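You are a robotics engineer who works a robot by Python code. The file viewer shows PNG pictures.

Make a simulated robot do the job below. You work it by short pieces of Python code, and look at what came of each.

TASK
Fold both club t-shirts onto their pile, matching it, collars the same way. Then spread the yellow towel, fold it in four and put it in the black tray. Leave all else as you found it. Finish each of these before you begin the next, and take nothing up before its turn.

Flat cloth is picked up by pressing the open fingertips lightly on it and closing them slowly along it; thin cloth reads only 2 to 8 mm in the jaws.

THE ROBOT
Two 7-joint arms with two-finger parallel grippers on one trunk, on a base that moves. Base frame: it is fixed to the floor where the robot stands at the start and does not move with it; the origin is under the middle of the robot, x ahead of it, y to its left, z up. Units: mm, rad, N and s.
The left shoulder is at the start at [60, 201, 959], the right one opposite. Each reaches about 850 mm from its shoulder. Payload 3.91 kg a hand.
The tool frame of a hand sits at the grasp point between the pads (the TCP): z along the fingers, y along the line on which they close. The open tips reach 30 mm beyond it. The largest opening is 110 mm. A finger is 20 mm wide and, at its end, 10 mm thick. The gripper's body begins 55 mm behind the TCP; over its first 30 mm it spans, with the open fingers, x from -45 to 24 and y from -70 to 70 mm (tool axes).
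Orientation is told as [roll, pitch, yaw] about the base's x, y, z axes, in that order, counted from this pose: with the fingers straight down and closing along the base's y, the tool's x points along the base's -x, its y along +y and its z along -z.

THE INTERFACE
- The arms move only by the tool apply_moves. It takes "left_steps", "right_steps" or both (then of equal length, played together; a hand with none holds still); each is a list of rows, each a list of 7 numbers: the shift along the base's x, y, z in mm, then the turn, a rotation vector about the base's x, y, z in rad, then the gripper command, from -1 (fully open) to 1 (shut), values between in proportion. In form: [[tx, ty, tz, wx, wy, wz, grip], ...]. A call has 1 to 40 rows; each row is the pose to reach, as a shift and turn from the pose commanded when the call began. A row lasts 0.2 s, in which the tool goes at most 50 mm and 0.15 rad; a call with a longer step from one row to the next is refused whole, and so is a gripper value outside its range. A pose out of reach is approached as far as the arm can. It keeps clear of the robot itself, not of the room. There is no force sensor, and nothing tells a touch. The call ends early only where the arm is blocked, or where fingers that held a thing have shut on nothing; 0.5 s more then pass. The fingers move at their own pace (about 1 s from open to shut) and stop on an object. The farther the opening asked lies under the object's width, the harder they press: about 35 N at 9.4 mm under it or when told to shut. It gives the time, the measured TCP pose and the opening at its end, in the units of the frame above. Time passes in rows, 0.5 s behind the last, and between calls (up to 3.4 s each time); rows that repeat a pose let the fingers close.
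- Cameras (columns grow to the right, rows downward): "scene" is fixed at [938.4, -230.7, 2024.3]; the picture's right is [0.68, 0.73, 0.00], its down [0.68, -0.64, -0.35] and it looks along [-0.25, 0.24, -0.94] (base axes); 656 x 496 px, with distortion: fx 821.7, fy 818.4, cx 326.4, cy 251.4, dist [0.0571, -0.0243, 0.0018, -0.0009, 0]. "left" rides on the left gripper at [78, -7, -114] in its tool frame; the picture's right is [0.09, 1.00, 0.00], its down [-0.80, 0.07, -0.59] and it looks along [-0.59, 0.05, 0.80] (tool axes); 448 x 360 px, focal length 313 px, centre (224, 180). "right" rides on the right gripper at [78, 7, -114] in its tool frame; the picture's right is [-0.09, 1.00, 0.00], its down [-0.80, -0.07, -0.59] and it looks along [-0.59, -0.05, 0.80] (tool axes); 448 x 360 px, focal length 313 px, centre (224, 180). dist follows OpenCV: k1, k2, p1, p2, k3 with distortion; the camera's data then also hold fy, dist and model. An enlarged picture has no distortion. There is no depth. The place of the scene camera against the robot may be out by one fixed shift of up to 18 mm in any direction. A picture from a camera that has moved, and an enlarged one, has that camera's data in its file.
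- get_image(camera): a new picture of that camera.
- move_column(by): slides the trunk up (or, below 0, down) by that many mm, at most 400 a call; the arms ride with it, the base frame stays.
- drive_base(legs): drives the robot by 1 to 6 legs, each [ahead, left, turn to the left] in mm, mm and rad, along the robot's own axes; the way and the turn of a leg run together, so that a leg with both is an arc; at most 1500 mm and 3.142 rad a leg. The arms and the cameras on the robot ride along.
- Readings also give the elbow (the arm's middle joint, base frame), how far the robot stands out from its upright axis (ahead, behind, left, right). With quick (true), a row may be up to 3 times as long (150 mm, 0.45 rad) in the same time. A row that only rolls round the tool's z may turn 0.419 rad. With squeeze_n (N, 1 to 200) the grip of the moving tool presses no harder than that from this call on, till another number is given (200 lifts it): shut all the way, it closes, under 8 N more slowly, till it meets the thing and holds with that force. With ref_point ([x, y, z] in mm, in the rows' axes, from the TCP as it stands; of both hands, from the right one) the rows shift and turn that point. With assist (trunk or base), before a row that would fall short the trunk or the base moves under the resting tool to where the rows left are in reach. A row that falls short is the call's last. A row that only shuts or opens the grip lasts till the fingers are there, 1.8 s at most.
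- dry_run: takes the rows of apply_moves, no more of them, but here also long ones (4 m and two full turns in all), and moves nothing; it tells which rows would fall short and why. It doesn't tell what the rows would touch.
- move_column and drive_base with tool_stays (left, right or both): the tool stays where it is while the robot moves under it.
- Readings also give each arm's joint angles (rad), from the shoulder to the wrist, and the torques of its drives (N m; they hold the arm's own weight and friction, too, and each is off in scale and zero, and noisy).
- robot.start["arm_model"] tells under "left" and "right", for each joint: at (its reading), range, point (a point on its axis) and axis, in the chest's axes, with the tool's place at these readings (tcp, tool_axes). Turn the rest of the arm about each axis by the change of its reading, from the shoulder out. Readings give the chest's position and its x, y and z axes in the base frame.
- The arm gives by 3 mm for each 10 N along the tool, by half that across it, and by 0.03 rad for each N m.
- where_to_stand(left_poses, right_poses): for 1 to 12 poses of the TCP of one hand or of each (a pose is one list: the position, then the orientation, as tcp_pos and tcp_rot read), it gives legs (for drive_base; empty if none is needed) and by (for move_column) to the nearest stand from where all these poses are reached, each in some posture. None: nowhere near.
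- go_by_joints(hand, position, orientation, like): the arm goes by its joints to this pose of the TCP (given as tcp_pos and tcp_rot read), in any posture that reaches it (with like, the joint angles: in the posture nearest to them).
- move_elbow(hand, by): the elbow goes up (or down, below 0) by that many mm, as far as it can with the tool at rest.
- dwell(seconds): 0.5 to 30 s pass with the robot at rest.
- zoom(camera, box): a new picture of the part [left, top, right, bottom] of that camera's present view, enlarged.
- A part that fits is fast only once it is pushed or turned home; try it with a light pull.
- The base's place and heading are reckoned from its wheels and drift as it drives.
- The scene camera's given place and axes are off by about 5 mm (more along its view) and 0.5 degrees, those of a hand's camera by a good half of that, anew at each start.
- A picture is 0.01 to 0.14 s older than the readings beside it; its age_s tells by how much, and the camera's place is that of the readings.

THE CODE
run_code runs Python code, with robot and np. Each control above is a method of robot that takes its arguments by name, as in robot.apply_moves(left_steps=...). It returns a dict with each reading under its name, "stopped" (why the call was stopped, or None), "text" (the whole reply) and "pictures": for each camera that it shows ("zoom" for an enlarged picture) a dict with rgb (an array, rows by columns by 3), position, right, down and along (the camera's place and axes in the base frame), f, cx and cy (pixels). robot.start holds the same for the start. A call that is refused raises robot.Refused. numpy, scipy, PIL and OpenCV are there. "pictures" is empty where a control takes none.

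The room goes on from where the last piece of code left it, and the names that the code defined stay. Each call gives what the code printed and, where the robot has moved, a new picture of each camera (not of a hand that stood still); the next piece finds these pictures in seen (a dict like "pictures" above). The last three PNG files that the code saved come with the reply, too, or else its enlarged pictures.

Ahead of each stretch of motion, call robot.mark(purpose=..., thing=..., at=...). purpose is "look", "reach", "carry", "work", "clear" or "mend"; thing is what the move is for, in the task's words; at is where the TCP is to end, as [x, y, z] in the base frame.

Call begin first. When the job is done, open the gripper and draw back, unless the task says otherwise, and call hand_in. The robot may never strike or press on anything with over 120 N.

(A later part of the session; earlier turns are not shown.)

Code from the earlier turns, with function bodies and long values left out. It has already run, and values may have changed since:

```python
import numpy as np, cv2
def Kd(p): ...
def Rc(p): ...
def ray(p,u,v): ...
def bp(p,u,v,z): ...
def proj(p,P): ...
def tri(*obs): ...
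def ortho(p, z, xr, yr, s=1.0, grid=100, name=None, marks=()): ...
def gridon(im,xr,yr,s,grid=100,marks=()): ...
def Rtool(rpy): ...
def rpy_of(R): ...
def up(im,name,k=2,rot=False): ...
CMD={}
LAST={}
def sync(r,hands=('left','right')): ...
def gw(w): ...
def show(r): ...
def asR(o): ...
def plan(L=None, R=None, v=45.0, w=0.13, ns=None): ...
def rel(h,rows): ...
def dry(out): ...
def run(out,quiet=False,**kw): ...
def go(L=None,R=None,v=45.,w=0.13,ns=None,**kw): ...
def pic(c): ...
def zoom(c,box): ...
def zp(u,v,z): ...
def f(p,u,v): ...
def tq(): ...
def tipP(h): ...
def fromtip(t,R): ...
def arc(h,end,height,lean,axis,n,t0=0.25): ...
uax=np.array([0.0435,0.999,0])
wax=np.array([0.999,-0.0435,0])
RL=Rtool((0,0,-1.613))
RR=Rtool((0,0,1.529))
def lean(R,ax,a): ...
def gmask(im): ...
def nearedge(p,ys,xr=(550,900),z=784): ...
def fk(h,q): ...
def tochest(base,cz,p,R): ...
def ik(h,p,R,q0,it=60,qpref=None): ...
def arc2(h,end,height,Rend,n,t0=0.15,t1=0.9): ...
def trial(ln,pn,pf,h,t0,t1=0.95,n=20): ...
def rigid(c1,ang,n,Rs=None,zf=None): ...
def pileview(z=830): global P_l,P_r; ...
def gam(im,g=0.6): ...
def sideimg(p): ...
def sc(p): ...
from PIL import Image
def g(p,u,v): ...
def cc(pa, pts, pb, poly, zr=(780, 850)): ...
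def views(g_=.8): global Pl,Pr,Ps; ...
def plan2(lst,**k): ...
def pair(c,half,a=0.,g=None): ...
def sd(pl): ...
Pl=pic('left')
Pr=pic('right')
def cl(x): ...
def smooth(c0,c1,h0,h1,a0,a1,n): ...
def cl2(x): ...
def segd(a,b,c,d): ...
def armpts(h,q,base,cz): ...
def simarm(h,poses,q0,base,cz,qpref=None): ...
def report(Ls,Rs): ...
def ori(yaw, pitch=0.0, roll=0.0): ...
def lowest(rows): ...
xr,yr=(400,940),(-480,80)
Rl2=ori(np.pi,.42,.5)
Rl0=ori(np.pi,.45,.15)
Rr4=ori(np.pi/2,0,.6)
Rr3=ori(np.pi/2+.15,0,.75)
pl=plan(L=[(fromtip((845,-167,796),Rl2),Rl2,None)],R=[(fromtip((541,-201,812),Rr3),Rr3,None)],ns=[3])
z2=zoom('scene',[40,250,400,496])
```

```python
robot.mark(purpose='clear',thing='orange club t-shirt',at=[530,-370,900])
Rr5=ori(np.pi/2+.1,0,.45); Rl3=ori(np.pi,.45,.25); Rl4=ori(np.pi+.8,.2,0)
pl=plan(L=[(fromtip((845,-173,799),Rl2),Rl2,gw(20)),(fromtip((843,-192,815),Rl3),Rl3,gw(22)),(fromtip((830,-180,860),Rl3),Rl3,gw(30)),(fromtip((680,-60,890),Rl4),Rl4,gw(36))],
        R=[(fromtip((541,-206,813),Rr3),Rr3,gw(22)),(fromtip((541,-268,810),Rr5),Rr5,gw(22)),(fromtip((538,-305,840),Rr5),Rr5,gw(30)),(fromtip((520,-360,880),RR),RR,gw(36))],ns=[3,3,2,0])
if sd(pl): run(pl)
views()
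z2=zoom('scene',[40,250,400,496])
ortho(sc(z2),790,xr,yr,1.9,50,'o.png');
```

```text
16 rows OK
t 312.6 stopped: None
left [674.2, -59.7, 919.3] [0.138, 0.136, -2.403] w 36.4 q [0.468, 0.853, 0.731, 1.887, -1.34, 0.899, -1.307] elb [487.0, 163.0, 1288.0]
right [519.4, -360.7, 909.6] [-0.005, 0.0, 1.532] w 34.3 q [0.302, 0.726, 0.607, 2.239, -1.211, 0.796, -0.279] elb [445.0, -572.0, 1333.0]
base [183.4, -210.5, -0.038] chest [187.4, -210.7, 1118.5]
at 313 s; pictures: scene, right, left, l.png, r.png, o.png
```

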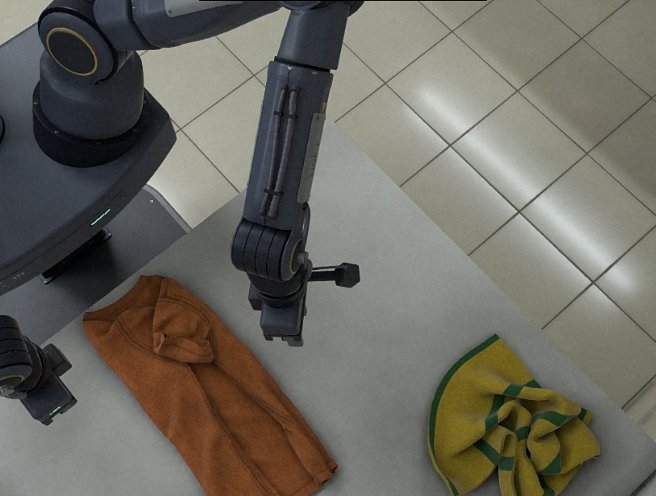

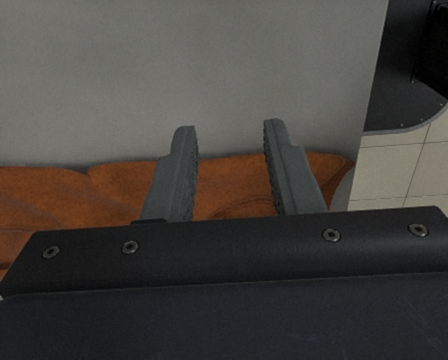

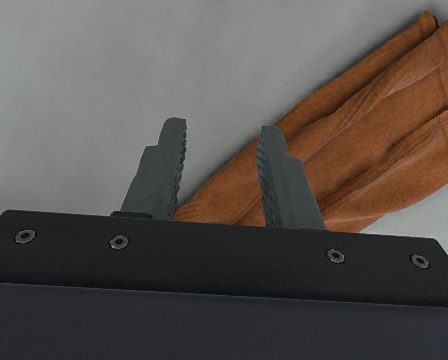

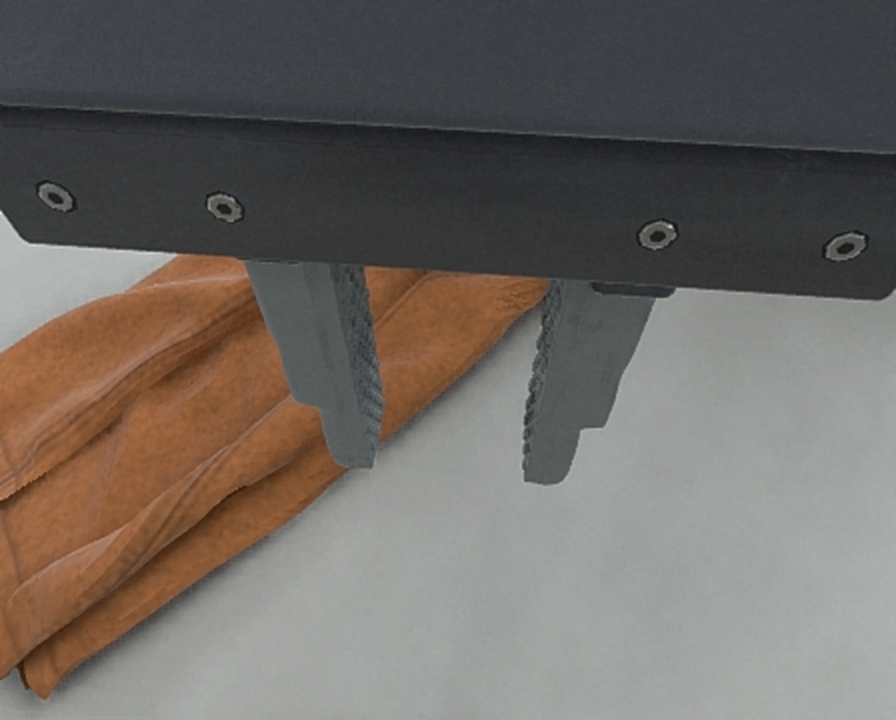

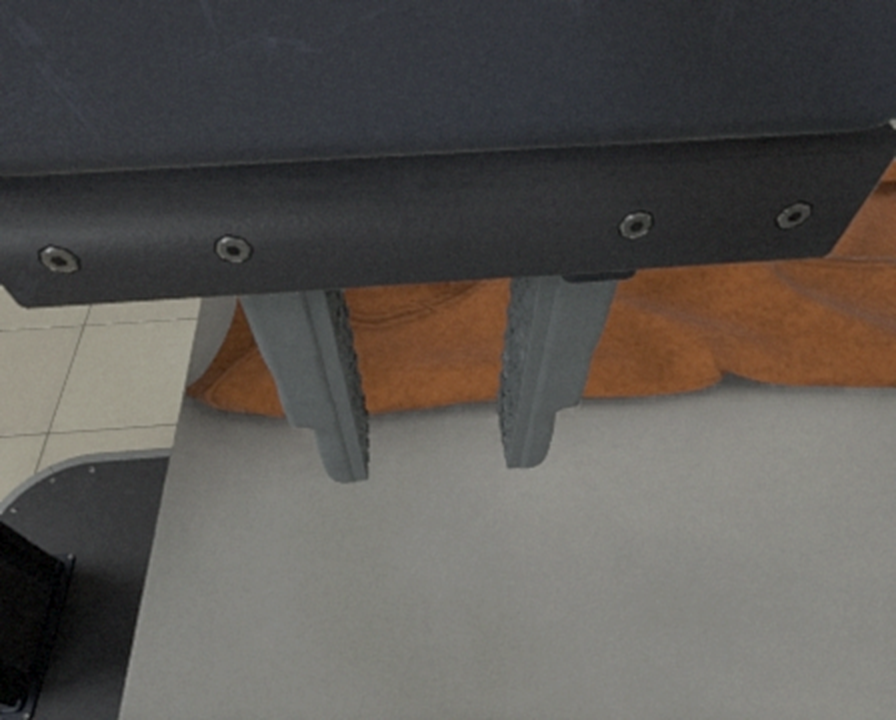

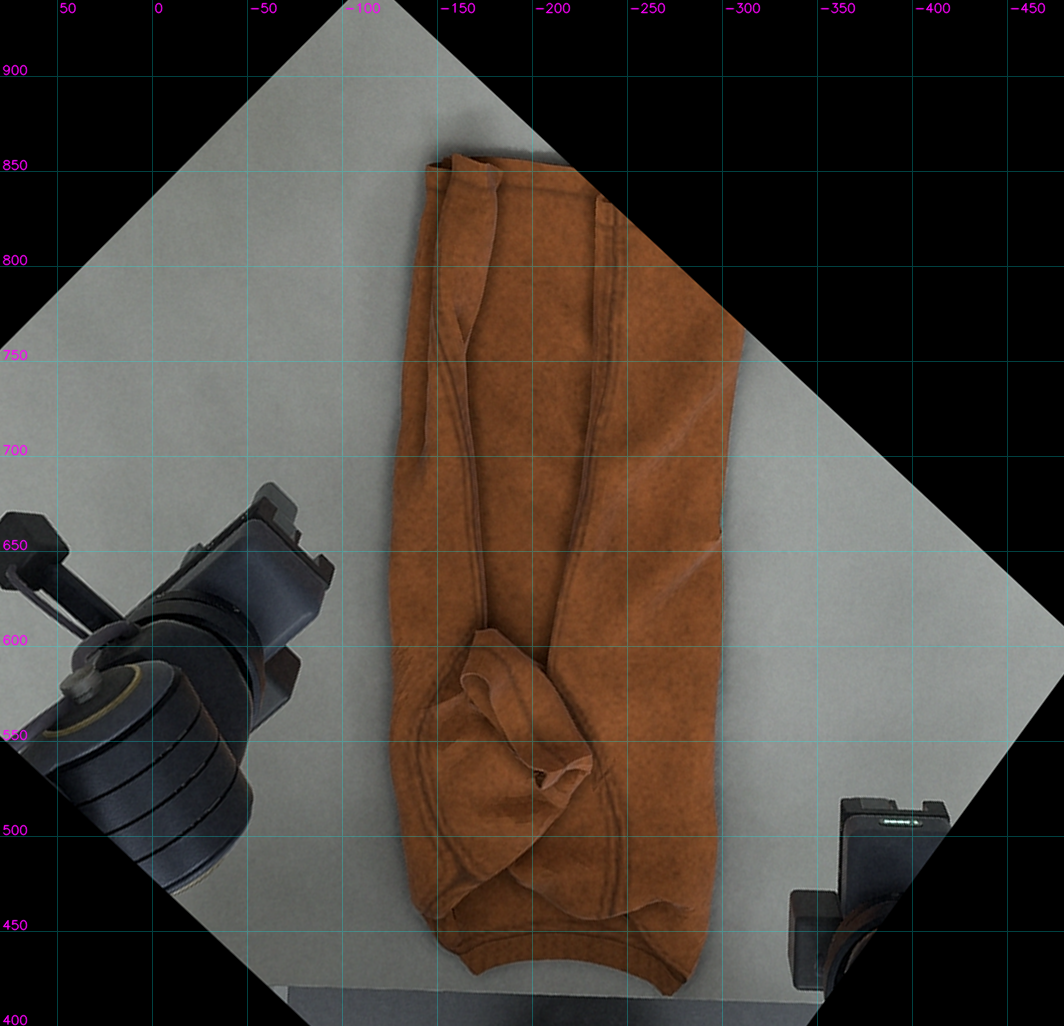

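```python
robot.mark(purpose='reach',thing='orange club t-shirt, shoulder corners',at=[468,-140,880])
RLs=lean(RL,wax,-.1); RRs=lean(RR,wax,.1)
print(RLs[:,2],RRs[:,2])
pl=plan(L=[(fromtip((470,-143,850),RLs),RLs,gw(40))],R=[(fromtip((460,-287,850),RRs),RRs,gw(40))])
if sd(pl): run(pl)
views()
z1=zoom('scene',[70,260,250,410]); up(gam(z1['rgb'],.6),'s.png',2)
```

```text
[-0.00434275 -0.0997336  -0.9950047 ] [ 0.00434275  0.0997336  -0.9950047 ]
7 rows OK
t 314.7 stopped: None
left [470.3, -139.4, 880.0] [-0.004, -0.106, -1.611] w 39.5 q [0.237, 0.901, 0.641, 2.377, -1.525, 0.726, 0.173] elb [516.0, 108.0, 1295.0]
right [459.1, -290.4, 879.4] [-0.002, -0.098, 1.531] w 40.3 q [0.086, 0.883, 0.543, 2.374, -1.513, 0.653, 0.248] elb [493.0, -519.0, 1313.0]
base [183.4, -210.4, -0.038] chest [187.2, -210.7, 1118.8]
at 315 s; pictures: scene, right, left, l.png, r.png, s.png
```

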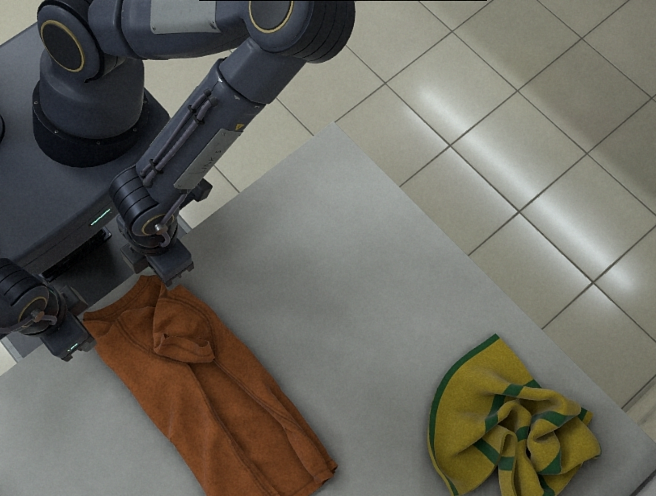

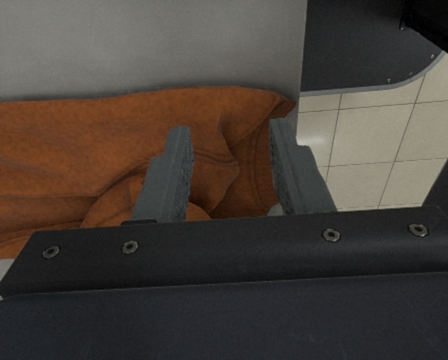

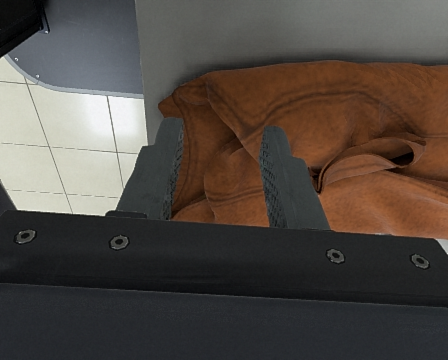

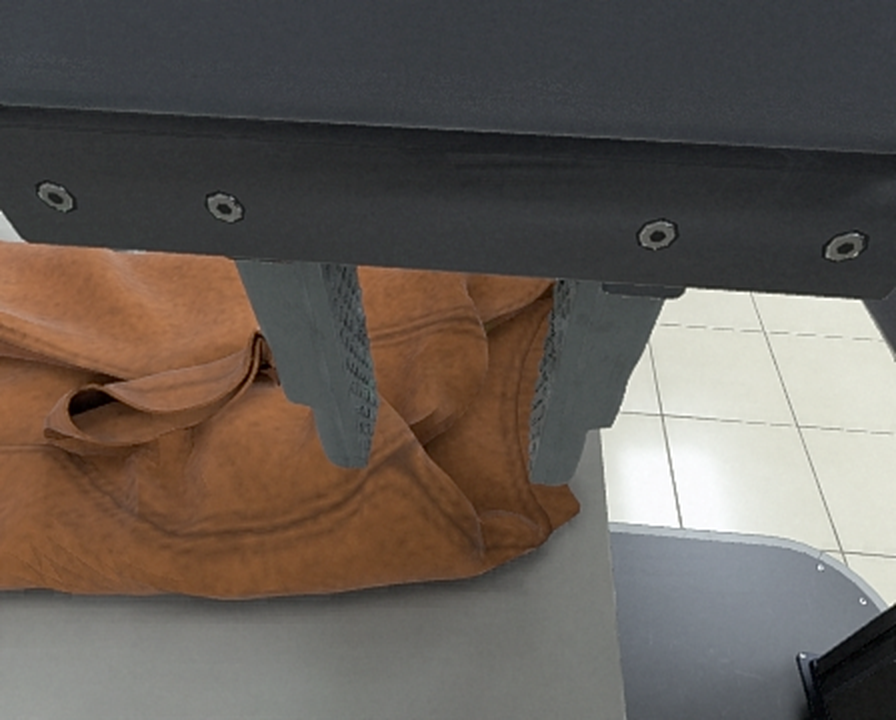

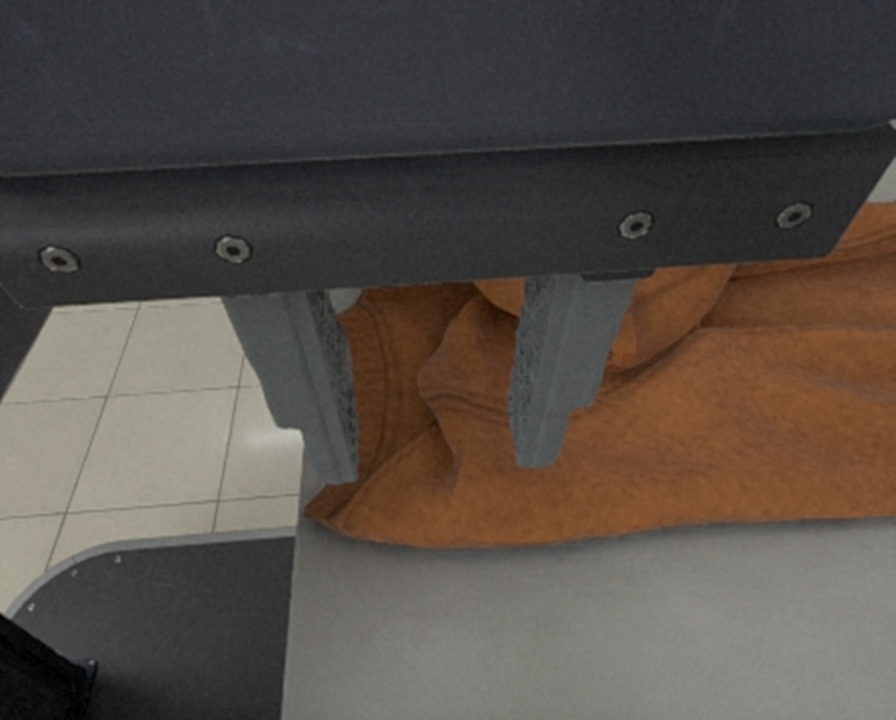

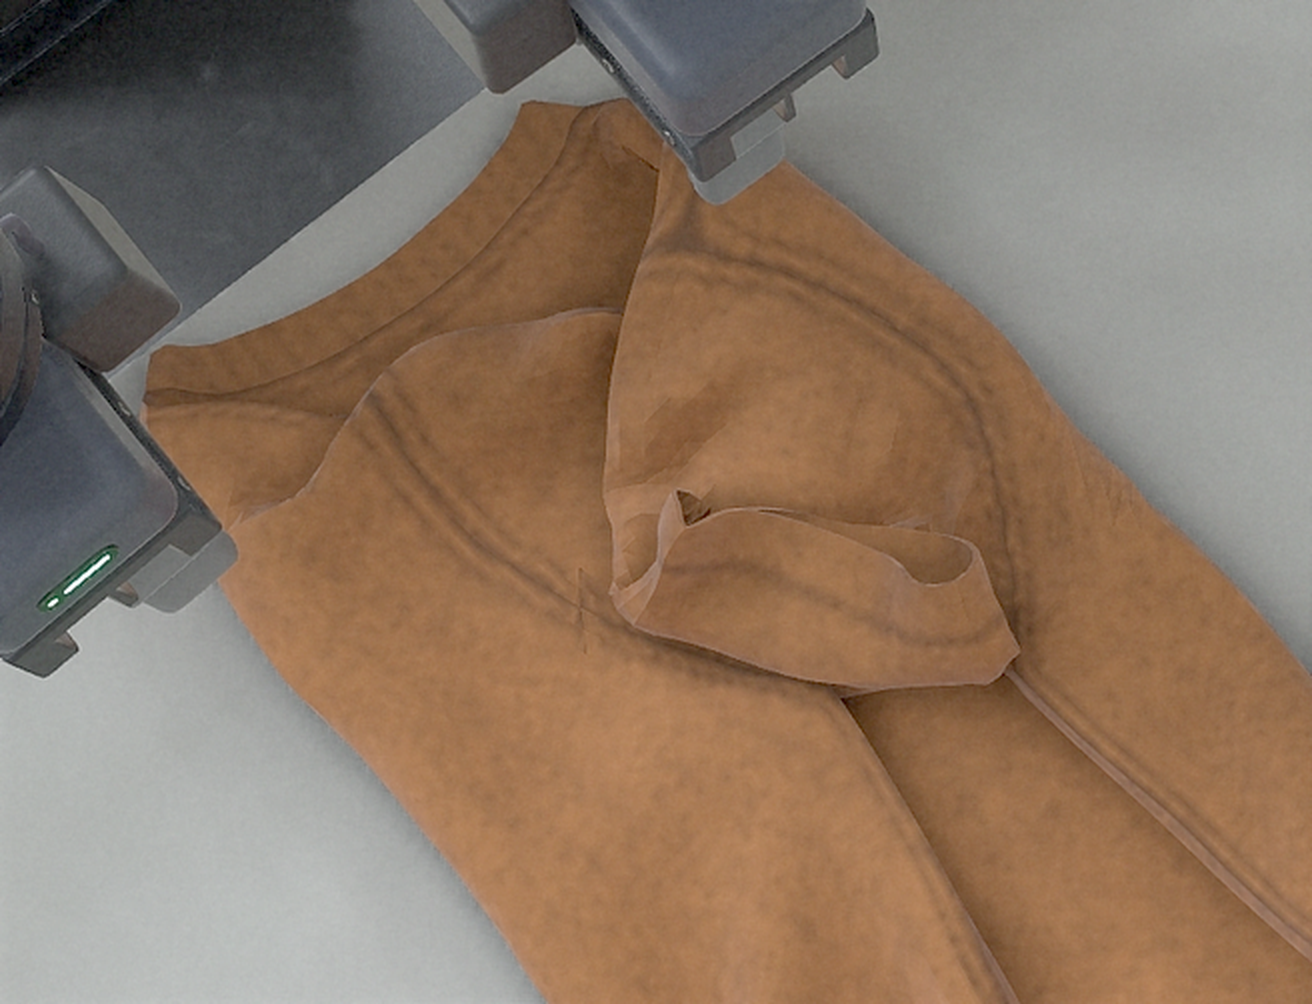

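```python
print('cuff corner',tri(f(Pl,47,432),g(z1,972,548)))
print('cuff tip',tri(f(Pl,268,372),g(z1,680,492)))
print('crest',tri(f(Pl,260,333),g(z1,625,615)))
print('junction B',tri(f(Pl,415,450),g(z1,685,240)))
print('shoulder A',tri(f(Pl,483,322),f(Pr,420,392)))
print('neck B',tri(f(Pl,579,510),g(z1,524,103)),'neck A',tri(f(Pr,307,515),g(z1,150,352)))
a=ortho(Pl,792,(400,620),(-220,-100),4.5);b=ortho(Pr,792,(400,620),(-330,-210),4.5)
Image.fromarray(np.hstack([gridon(gam(a,.7),(400,620),(-220,-100),4.5,20),gridon(gam(b,.7),(400,620),(-330,-210),4.5,20)])).save('o.png')
```

```text
cuff corner (array([ 593.98379543, -162.49708552,  823.33177288]), [3.3278966592557153, 3.3278966592556496])
cuff tip (array([ 535.97043696, -202.22354014,  810.36291179]), [3.612109101984712, 3.6121091019846308])
crest (array([ 547.33179036, -229.3648538 ,  802.89912869]), [3.581268360283117, 3.58126836028298])
junction B (array([ 483.9748651 , -166.96987489,  808.86401604]), [2.898098346390039, 2.898098346390009])
shoulder A (array([ 457.95260776, -233.38567049,  807.49068516]), [1.3533986830195612, 1.3533986830195062])
neck B (array([ 420.5832025 , -169.74655993,  773.15526538]), [0.24796638515392555, 0.2479663851537591]) neck A (array([ 415.96486975, -272.15388446,  795.06704571]), [1.8217870104139036, 1.8217870104137437])
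at 315 s; pictures: o.png
```

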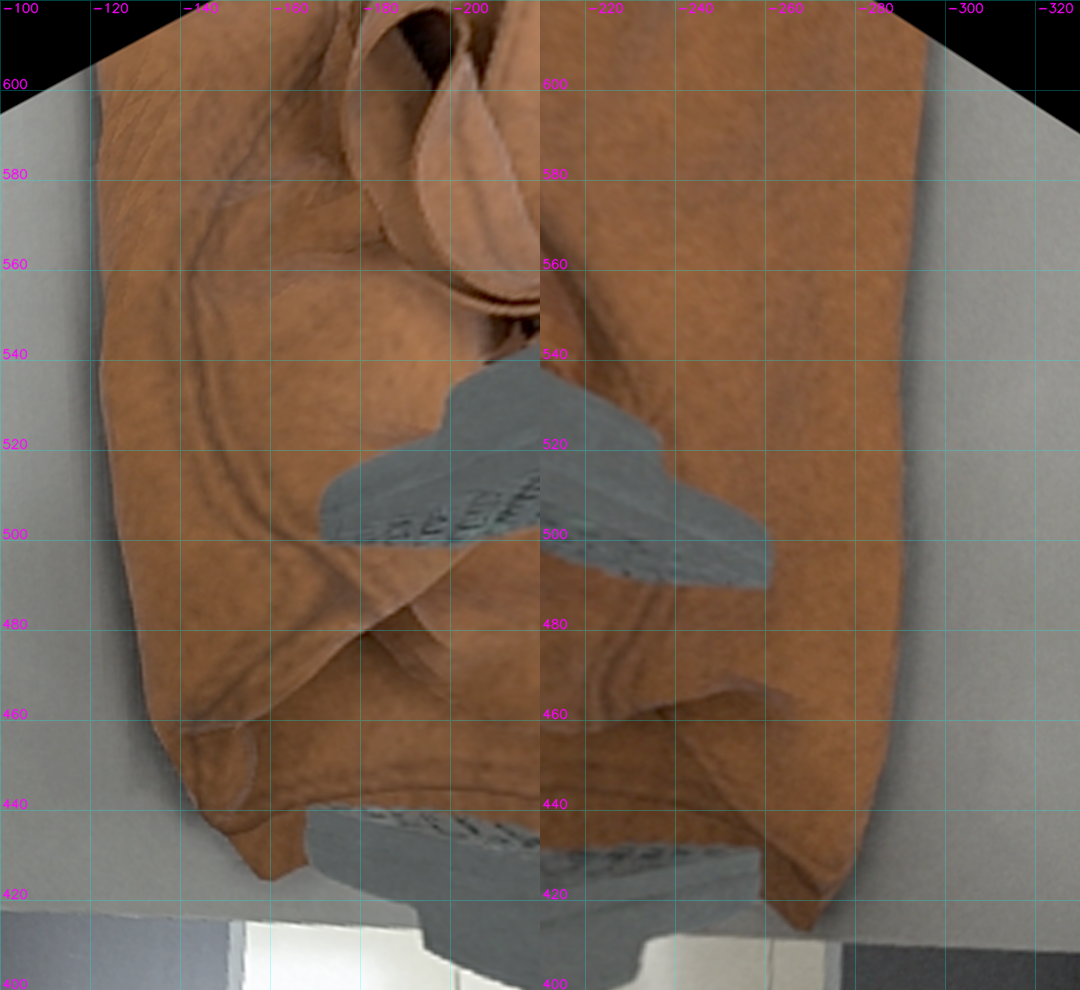

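```python
SLp=np.array([460,-147,782.5]); SRp=np.array([447,-275,782.])
pl=plan(L=[(fromtip(SLp+[0,0,25],RLs),RLs,gw(38)),(fromtip(SLp,RLs),RLs,None)],R=[(fromtip(SRp+[0,0,25],RRs),RRs,gw(38)),(fromtip(SRp,RRs),RRs,None)],ns=[2,2])
if sd(pl): run(pl)
print(CMD['left'][0],CMD['right'][0])
views()
```

```text
4 rows OK
t 316.5 stopped: None
left [459.6, -144.0, 814.1] [0.007, -0.105, -1.614] w 38.2 q [0.216, 1.143, 0.49, 2.344, -1.923, 0.742, 0.454] elb [558.0, 86.0, 1228.0]
right [446.5, -278.4, 813.6] [-0.009, -0.1, 1.532] w 37.2 q [0.065, 1.152, 0.433, 2.334, -1.927, 0.695, 0.581] elb [542.0, -493.0, 1241.0]
base [183.4, -210.5, -0.038] chest [186.8, -210.7, 1118.8]
[ 460.13028263 -144.00799197  812.35014094] [ 446.86971737 -277.99200803  811.85014094]
at 317 s; pictures: scene, right, left, l.png, r.png
```

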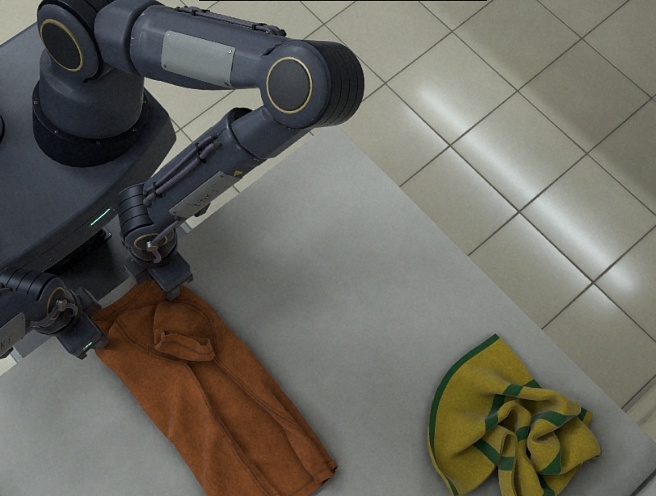

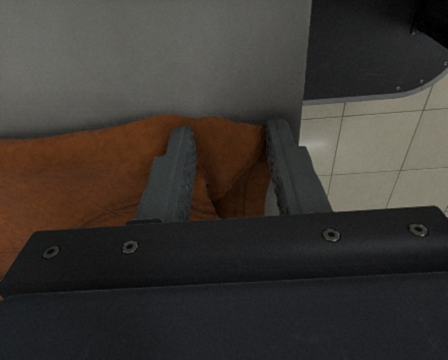

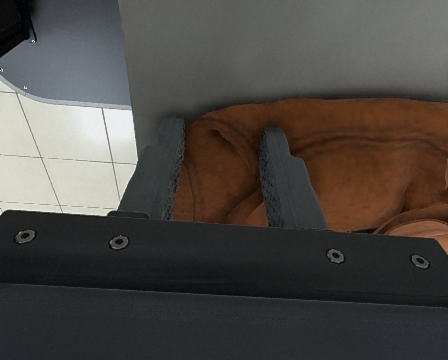

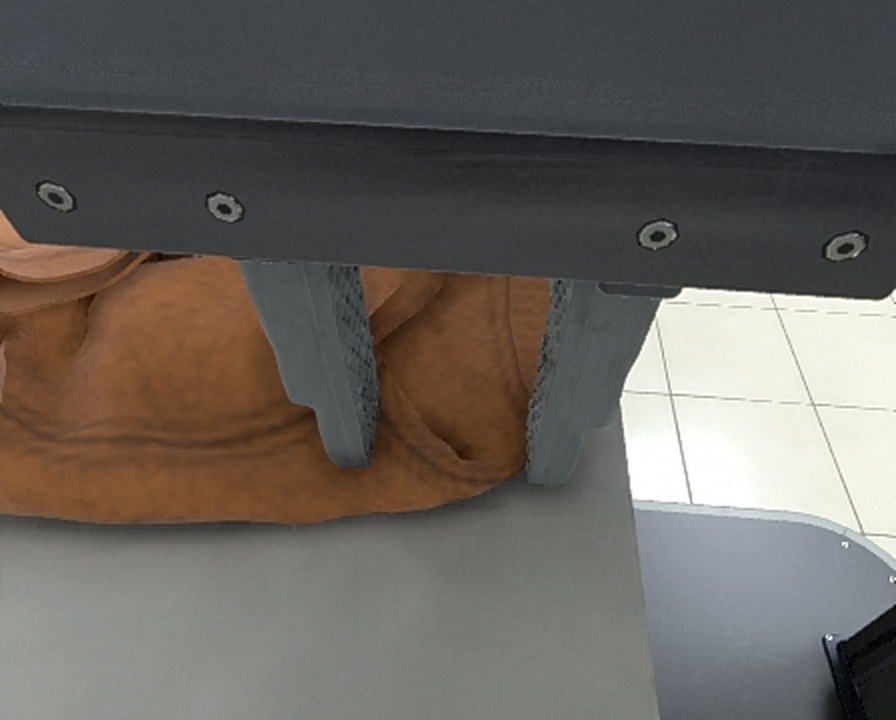

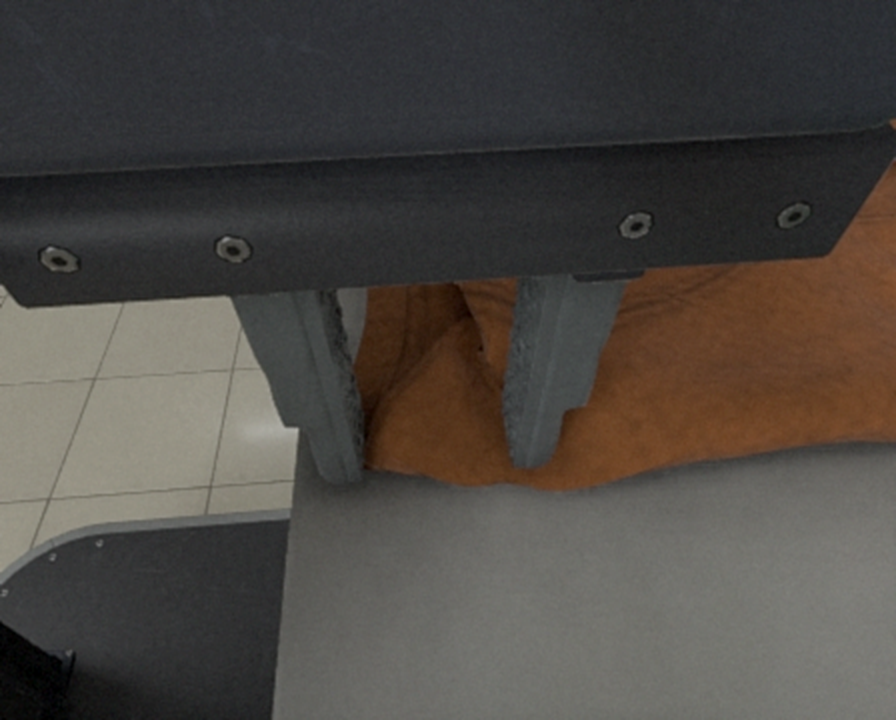

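```python
go(L=[(fromtip(SLp+[9,0,-.5],RLs),RLs,1.),(fromtip(SLp+[9,0,8],RLs),RLs,1.)],R=[(fromtip(SRp+[9,0,-.5],RRs),RRs,1.),(fromtip(SRp+[9,0,8],RRs),RRs,1.)],ns=[6,2])
views()
z1=zoom('scene',[70,260,250,410]); up(gam(z1['rgb'],.6),'s.png',2)
```

```text
t 318.7 stopped: None
left [469.0, -144.1, 821.0] [0.003, -0.103, -1.614] w 3.1 q [0.218, 1.108, 0.508, 2.327, -1.843, 0.73, 0.38] elb [553.0, 89.0, 1238.0]
right [456.1, -278.5, 819.9] [-0.002, -0.103, 1.531] w 3.1 q [0.061, 1.112, 0.435, 2.316, -1.847, 0.661, 0.504] elb [537.0, -495.0, 1253.0]
base [183.4, -210.4, -0.038] chest [187.4, -210.7, 1118.3]
at 319 s; pictures: scene, right, left, l.png, r.png, s.png
```

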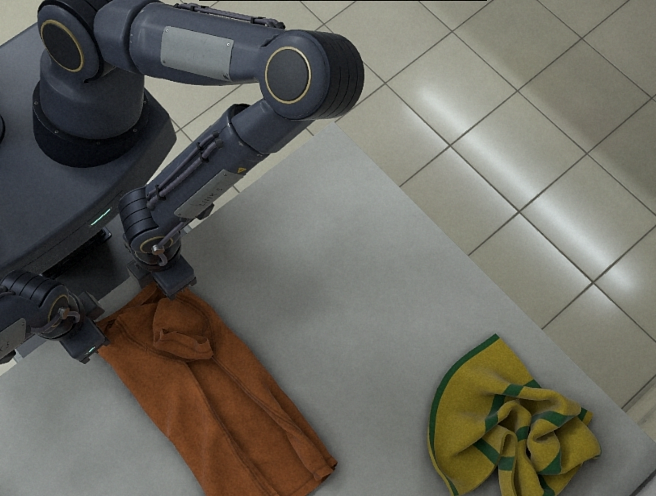

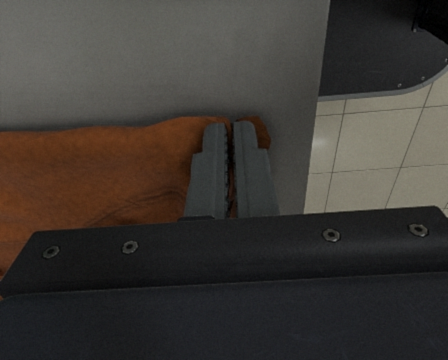

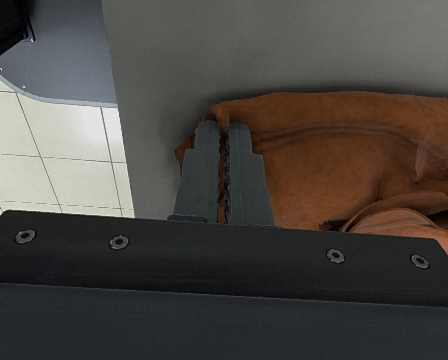

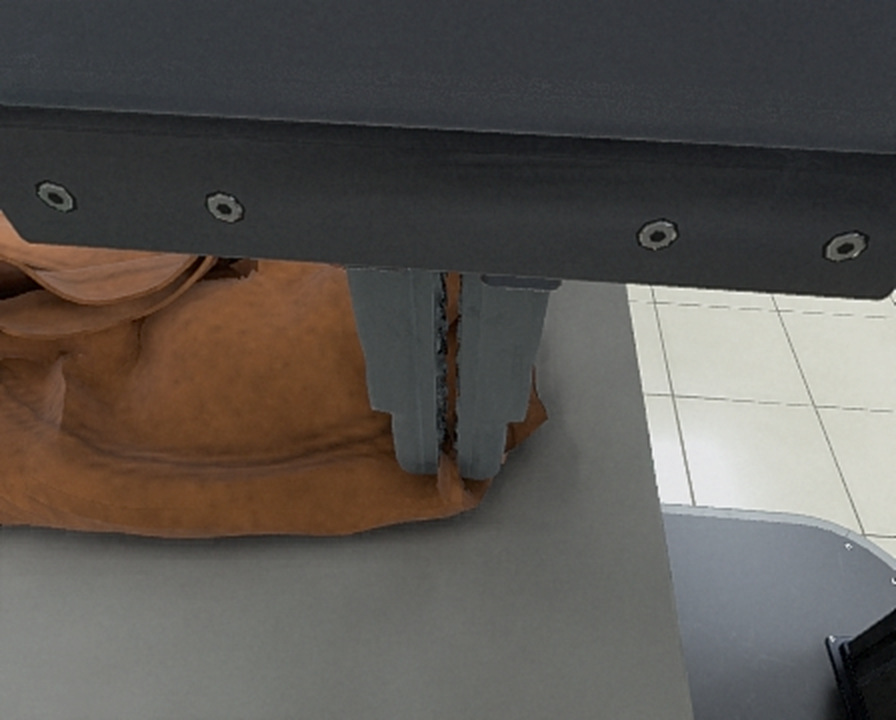

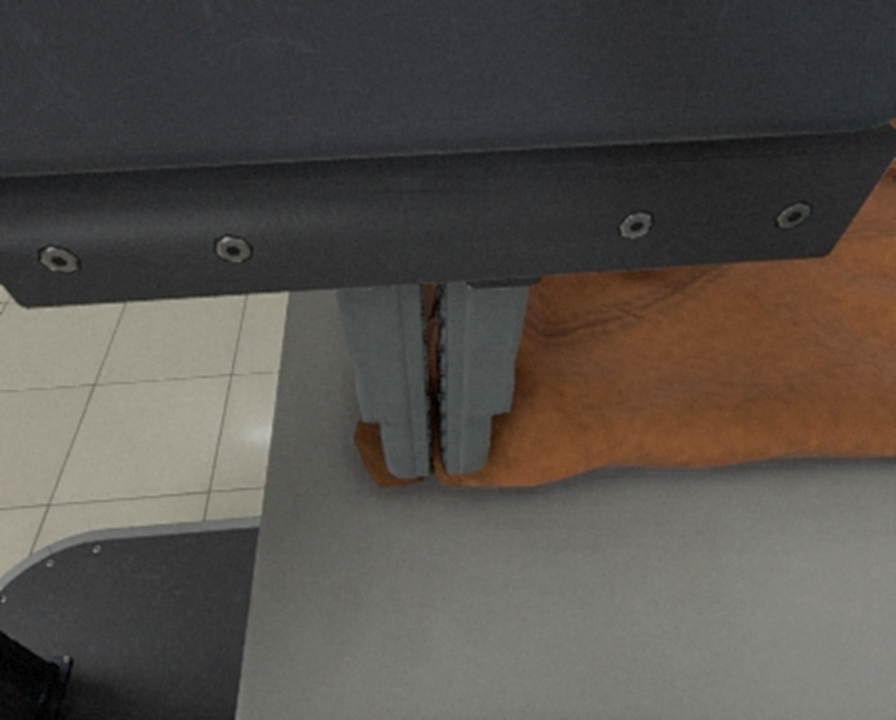

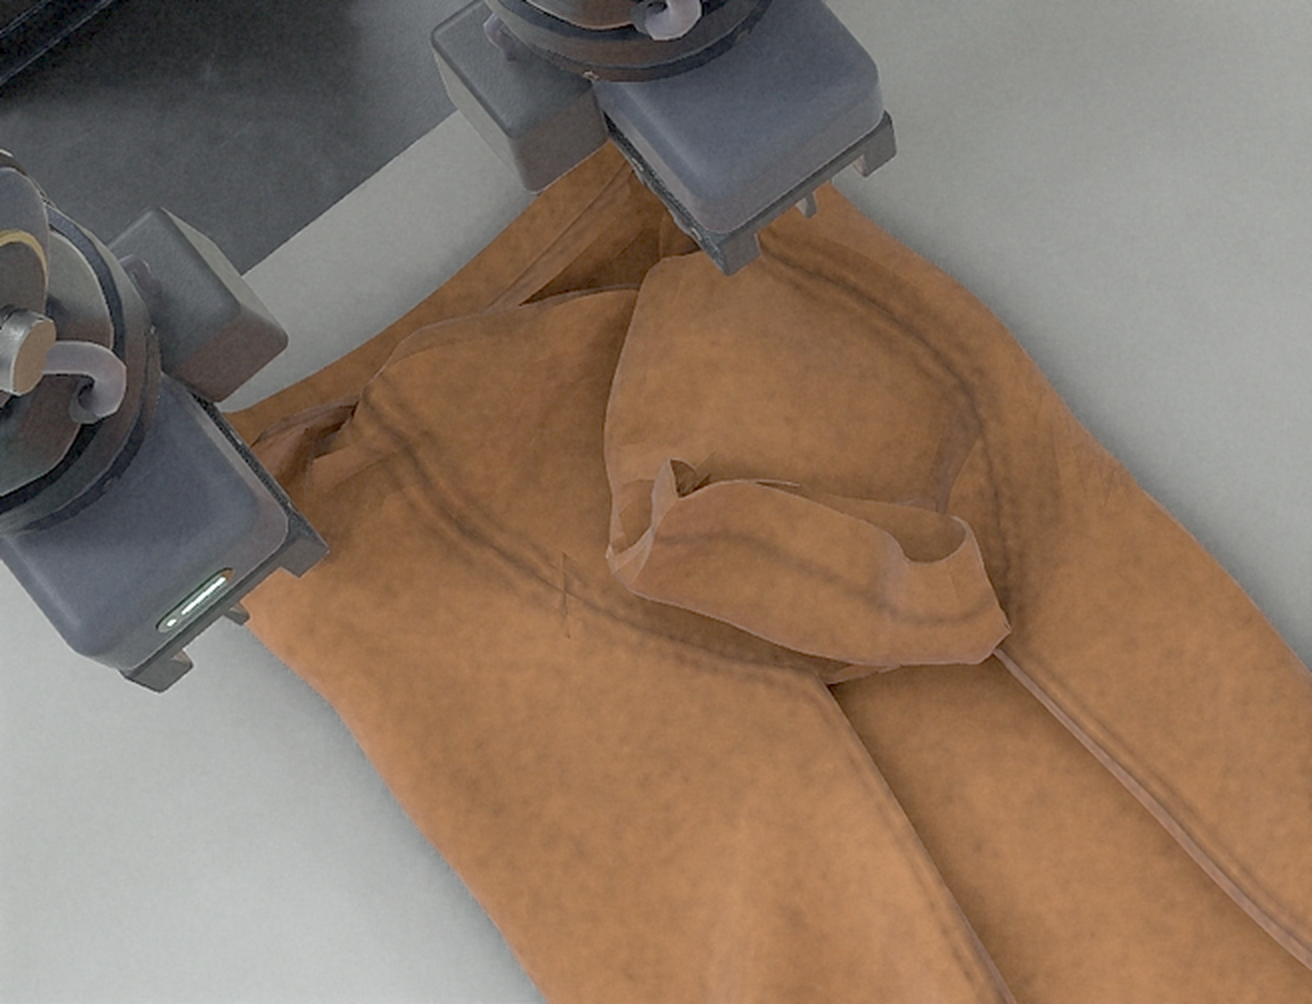

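```python
robot.mark(purpose='work',thing='orange club t-shirt, fold it in half',at=[828,-162,840])
tl,tr=tipP('left'),tipP('right')
def hf(dx,z,a):
    d=np.array([dx,-0.045*dx,0]);Rl=lean(RLs,uax,a);Rr=lean(RRs,uax,a)
    return (fromtip([*(tl+d)[:2],z],Rl),Rl,None),(fromtip([*(tr+d)[:2],z],Rr),Rr,None)
pl=plan2([hf(8,822,.05),hf(40,855,.15),hf(95,874,.25),hf(150,878,.3)],v=28)
if sd(pl):
    run(pl)
    if not LAST.get('stopped'):
        r=robot.drive_base(legs=[[120,0,0]]);sync(r);show(r)
views()
z2=zoom('scene',[40,250,400,496]); up(gam(z2['rgb'],.6),'s.png',2)
```

```text
10 rows OK
t 321.2 stopped: None
left [628.2, -150.8, 906.2] [-0.3, -0.1, -1.581] w 3.1 q [0.298, 1.093, 0.763, 1.616, -0.88, 1.22, -0.674] elb [545.0, 113.0, 1235.0]
right [614.4, -285.7, 905.8] [0.304, -0.098, 1.501] w 3.1 q [0.229, 1.084, 0.714, 1.627, -0.834, 1.178, -0.651] elb [523.0, -544.0, 1245.0]
base [183.4, -210.5, -0.038] chest [188.2, -210.7, 1118.9]
t 322.8 stopped: None
left [748.8, -154.6, 905.9] [-0.307, -0.101, -1.578] w 3.1 q [0.298, 1.096, 0.763, 1.609, -0.874, 1.225, -0.677] elb [665.0, 109.0, 1234.0]
right [735.2, -289.2, 905.4] [0.302, -0.098, 1.503] w 3.1 q [0.229, 1.084, 0.712, 1.627, -0.836, 1.176, -0.649] elb [644.0, -547.0, 1244.0]
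base [304.2, -215.2, -0.037] chest [308.7, -215.2, 1118.9]
at 323 s; pictures: scene, right, left, l.png, r.png, s.png
```

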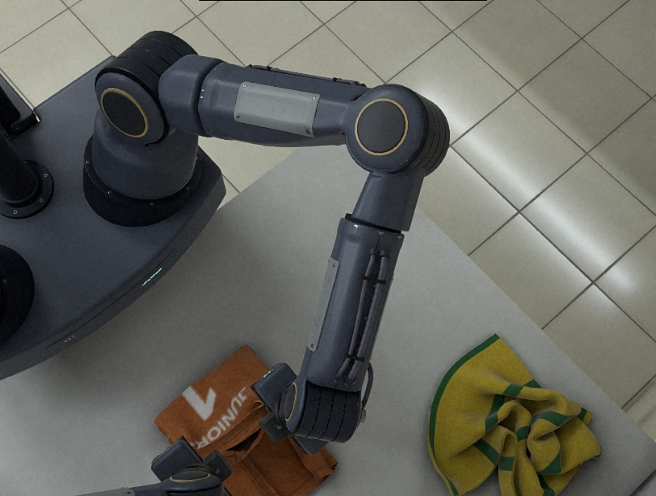

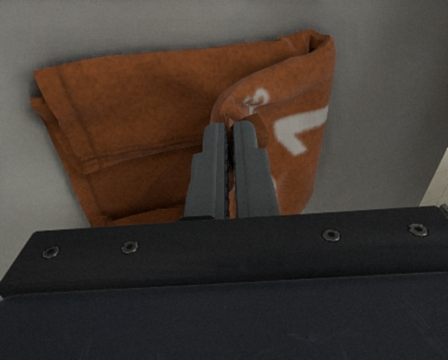

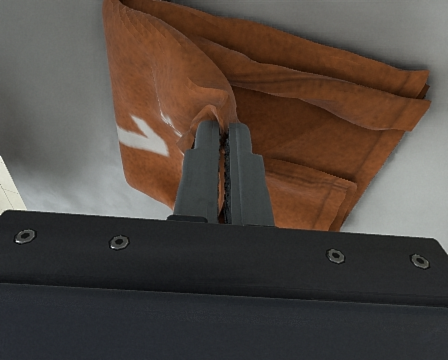

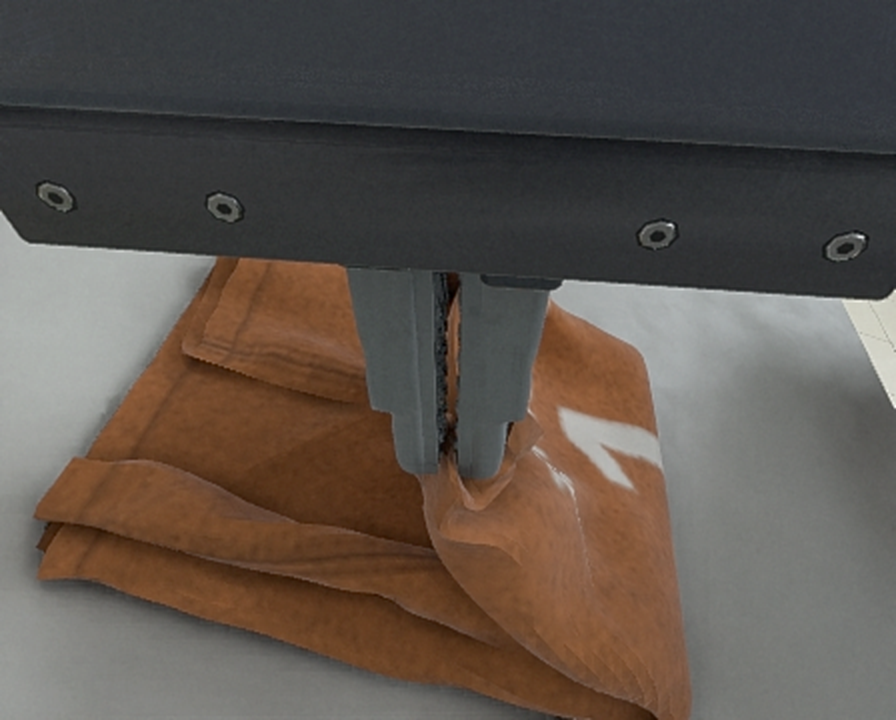

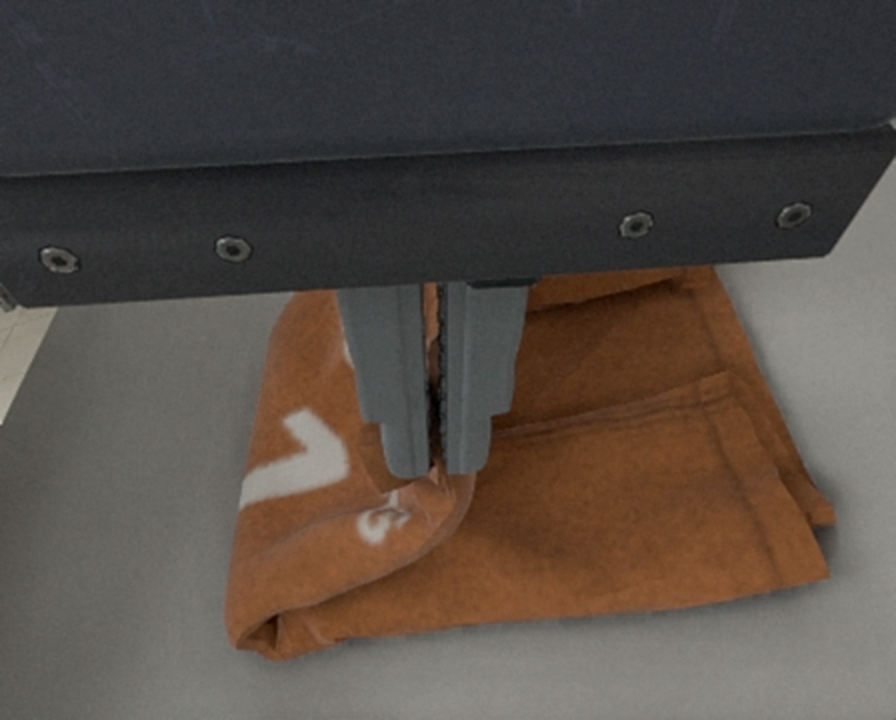

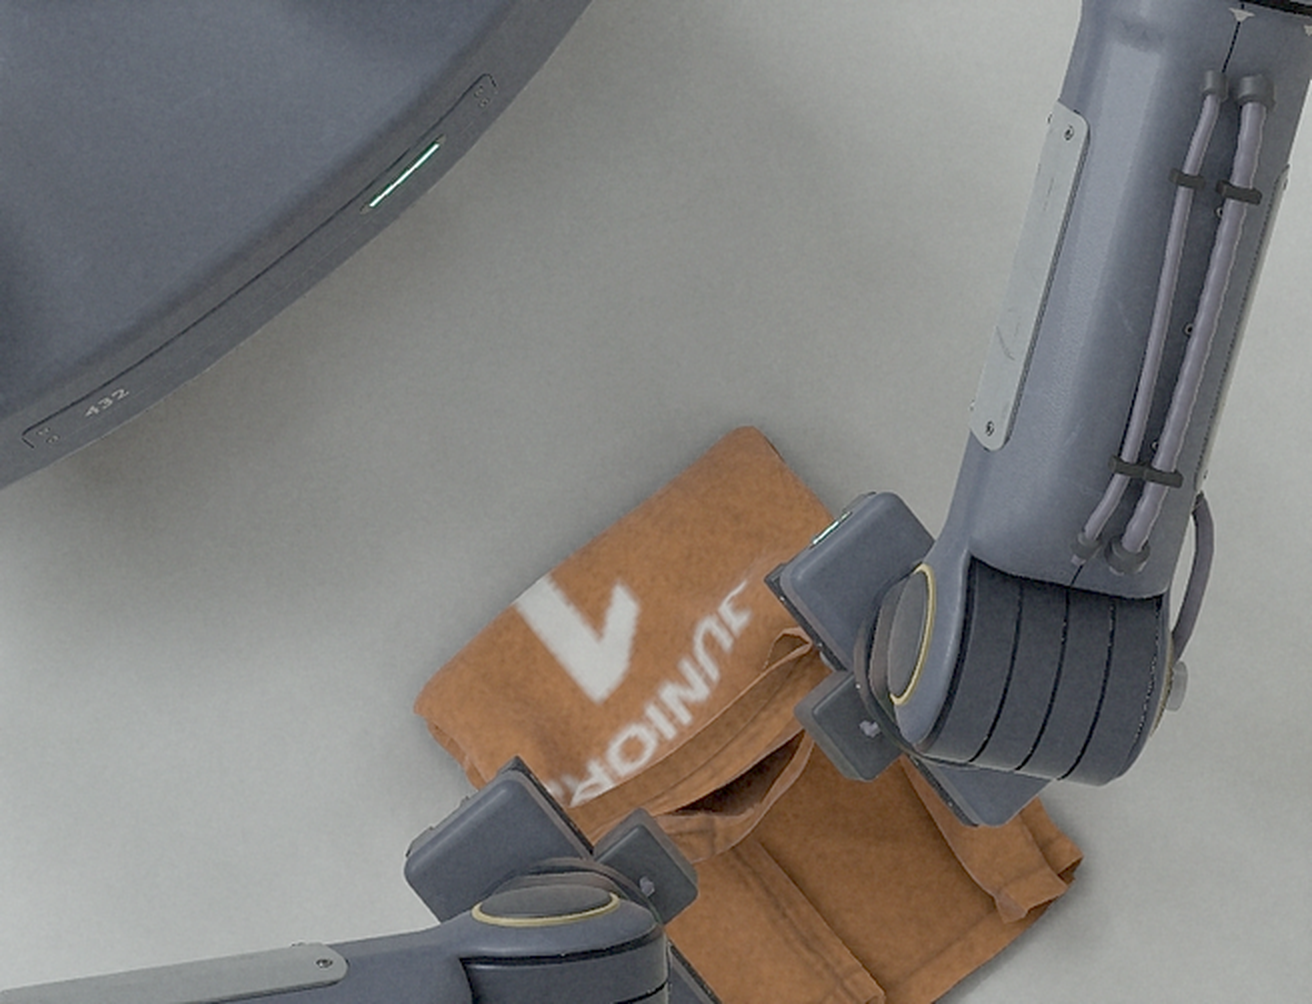

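```python
print(tipP('left'),tipP('right'))
xr2,yr2=(560,900),(-350,-90)
a=ortho(Pl,790,xr2,yr2,2.2);b=ortho(Pr,790,xr2,yr2,2.2);c=ortho(sc(z2),790,xr2,yr2,2.2)
Image.fromarray(np.hstack([gridon(gam(i,.7),xr2,yr2,2.2,20) for i in (a,c,b)])).save('o.png')
```

```text
[ 739.71345616 -157.41803976  877.44840298] [ 726.48744055 -285.79950576  876.89512416]
at 323 s; pictures: o.png
```

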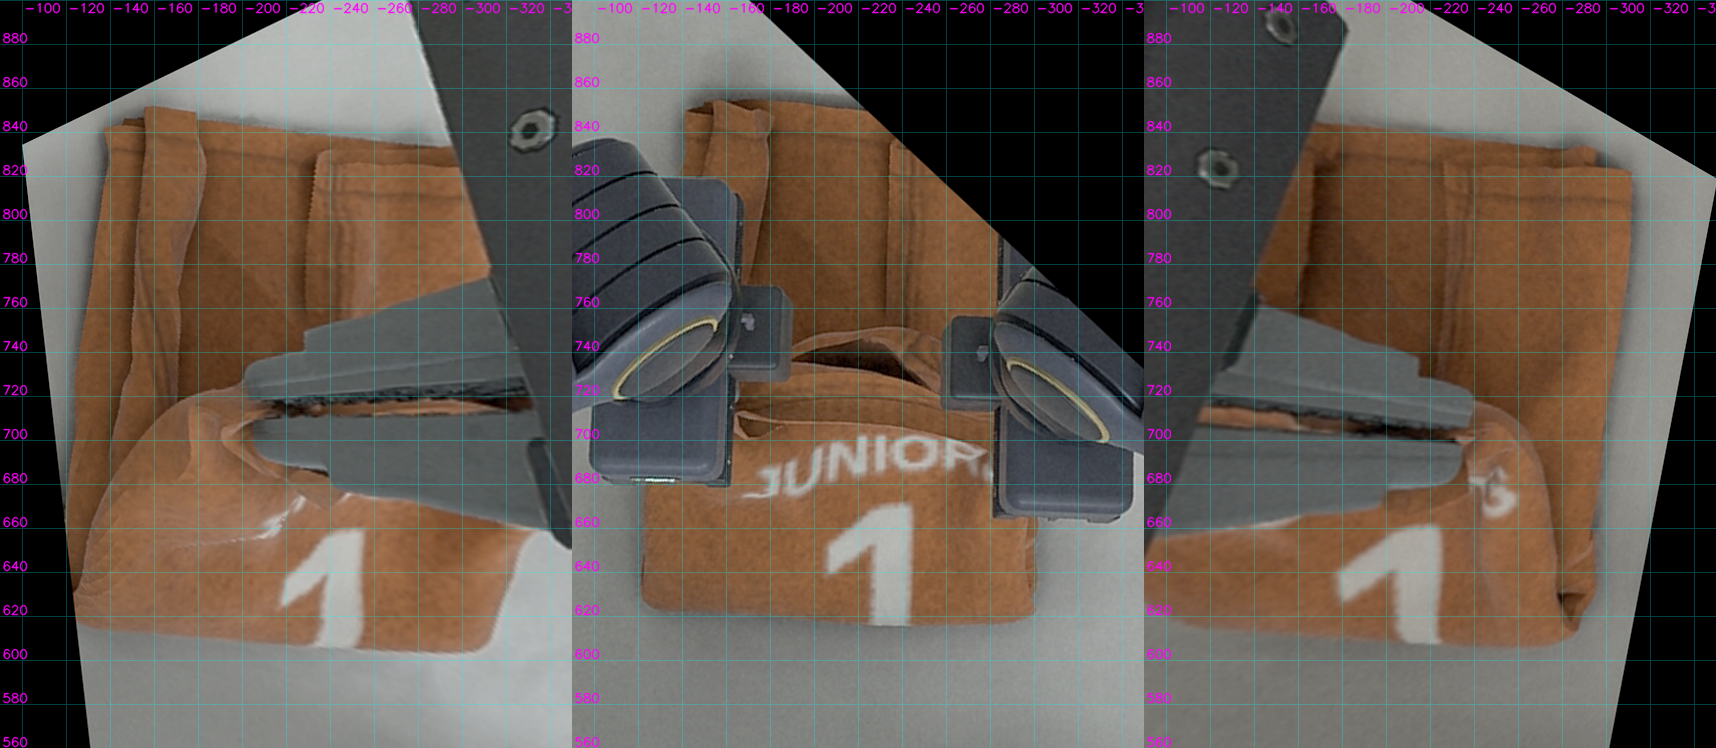

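```python
def hf2(xl,xr_,z,a,g_=None,yl=-157,yr_=-285):
    Rl=lean(RLs,uax,a);Rr=lean(RRs,uax,a)
    return (fromtip((xl,yl,z),Rl),Rl,g_),(fromtip((xr_,yr_,z),Rr),Rr,g_)
pl=plan2([hf2(775,764,858,.36),hf2(797,788,832,.42),hf2(807,798,811,.45)],ns=[2,2,2])
print(lowest(pl['left']))
if sd(pl): run(pl)
def trio(z,xr2=xr2,yr2=yr2,s=2.2):
    global z2
    views(); z2=zoom('scene',[100,300,400,496])
    a=ortho(Pl,z,xr2,yr2,s);b=ortho(Pr,z,xr2,yr2,s);c=ortho(sc(z2),z,xr2,yr2,s)
    Image.fromarray(np.hstack([gridon(gam(i,.7),xr2,yr2,s,20) for i in (a,c,b)])).save('o.png')
trio(798)
```

```text
854.5585697208255
6 rows OK
t 325.1 stopped: None
left [819.4, -154.4, 838.0] [-0.449, -0.091, -1.569] w 3.1 q [0.215, 1.386, 0.682, 1.101, -0.838, 1.428, -0.93] elb [701.0, 59.0, 1153.1]
right [811.1, -288.2, 838.4] [0.45, -0.091, 1.484] w 3.1 q [0.152, 1.393, 0.642, 1.089, -0.784, 1.401, -0.901] elb [684.0, -499.0, 1158.0]
base [304.3, -215.2, -0.037] chest [308.8, -215.2, 1118.9]
at 325 s; pictures: scene, right, left, l.png, r.png, o.png
```

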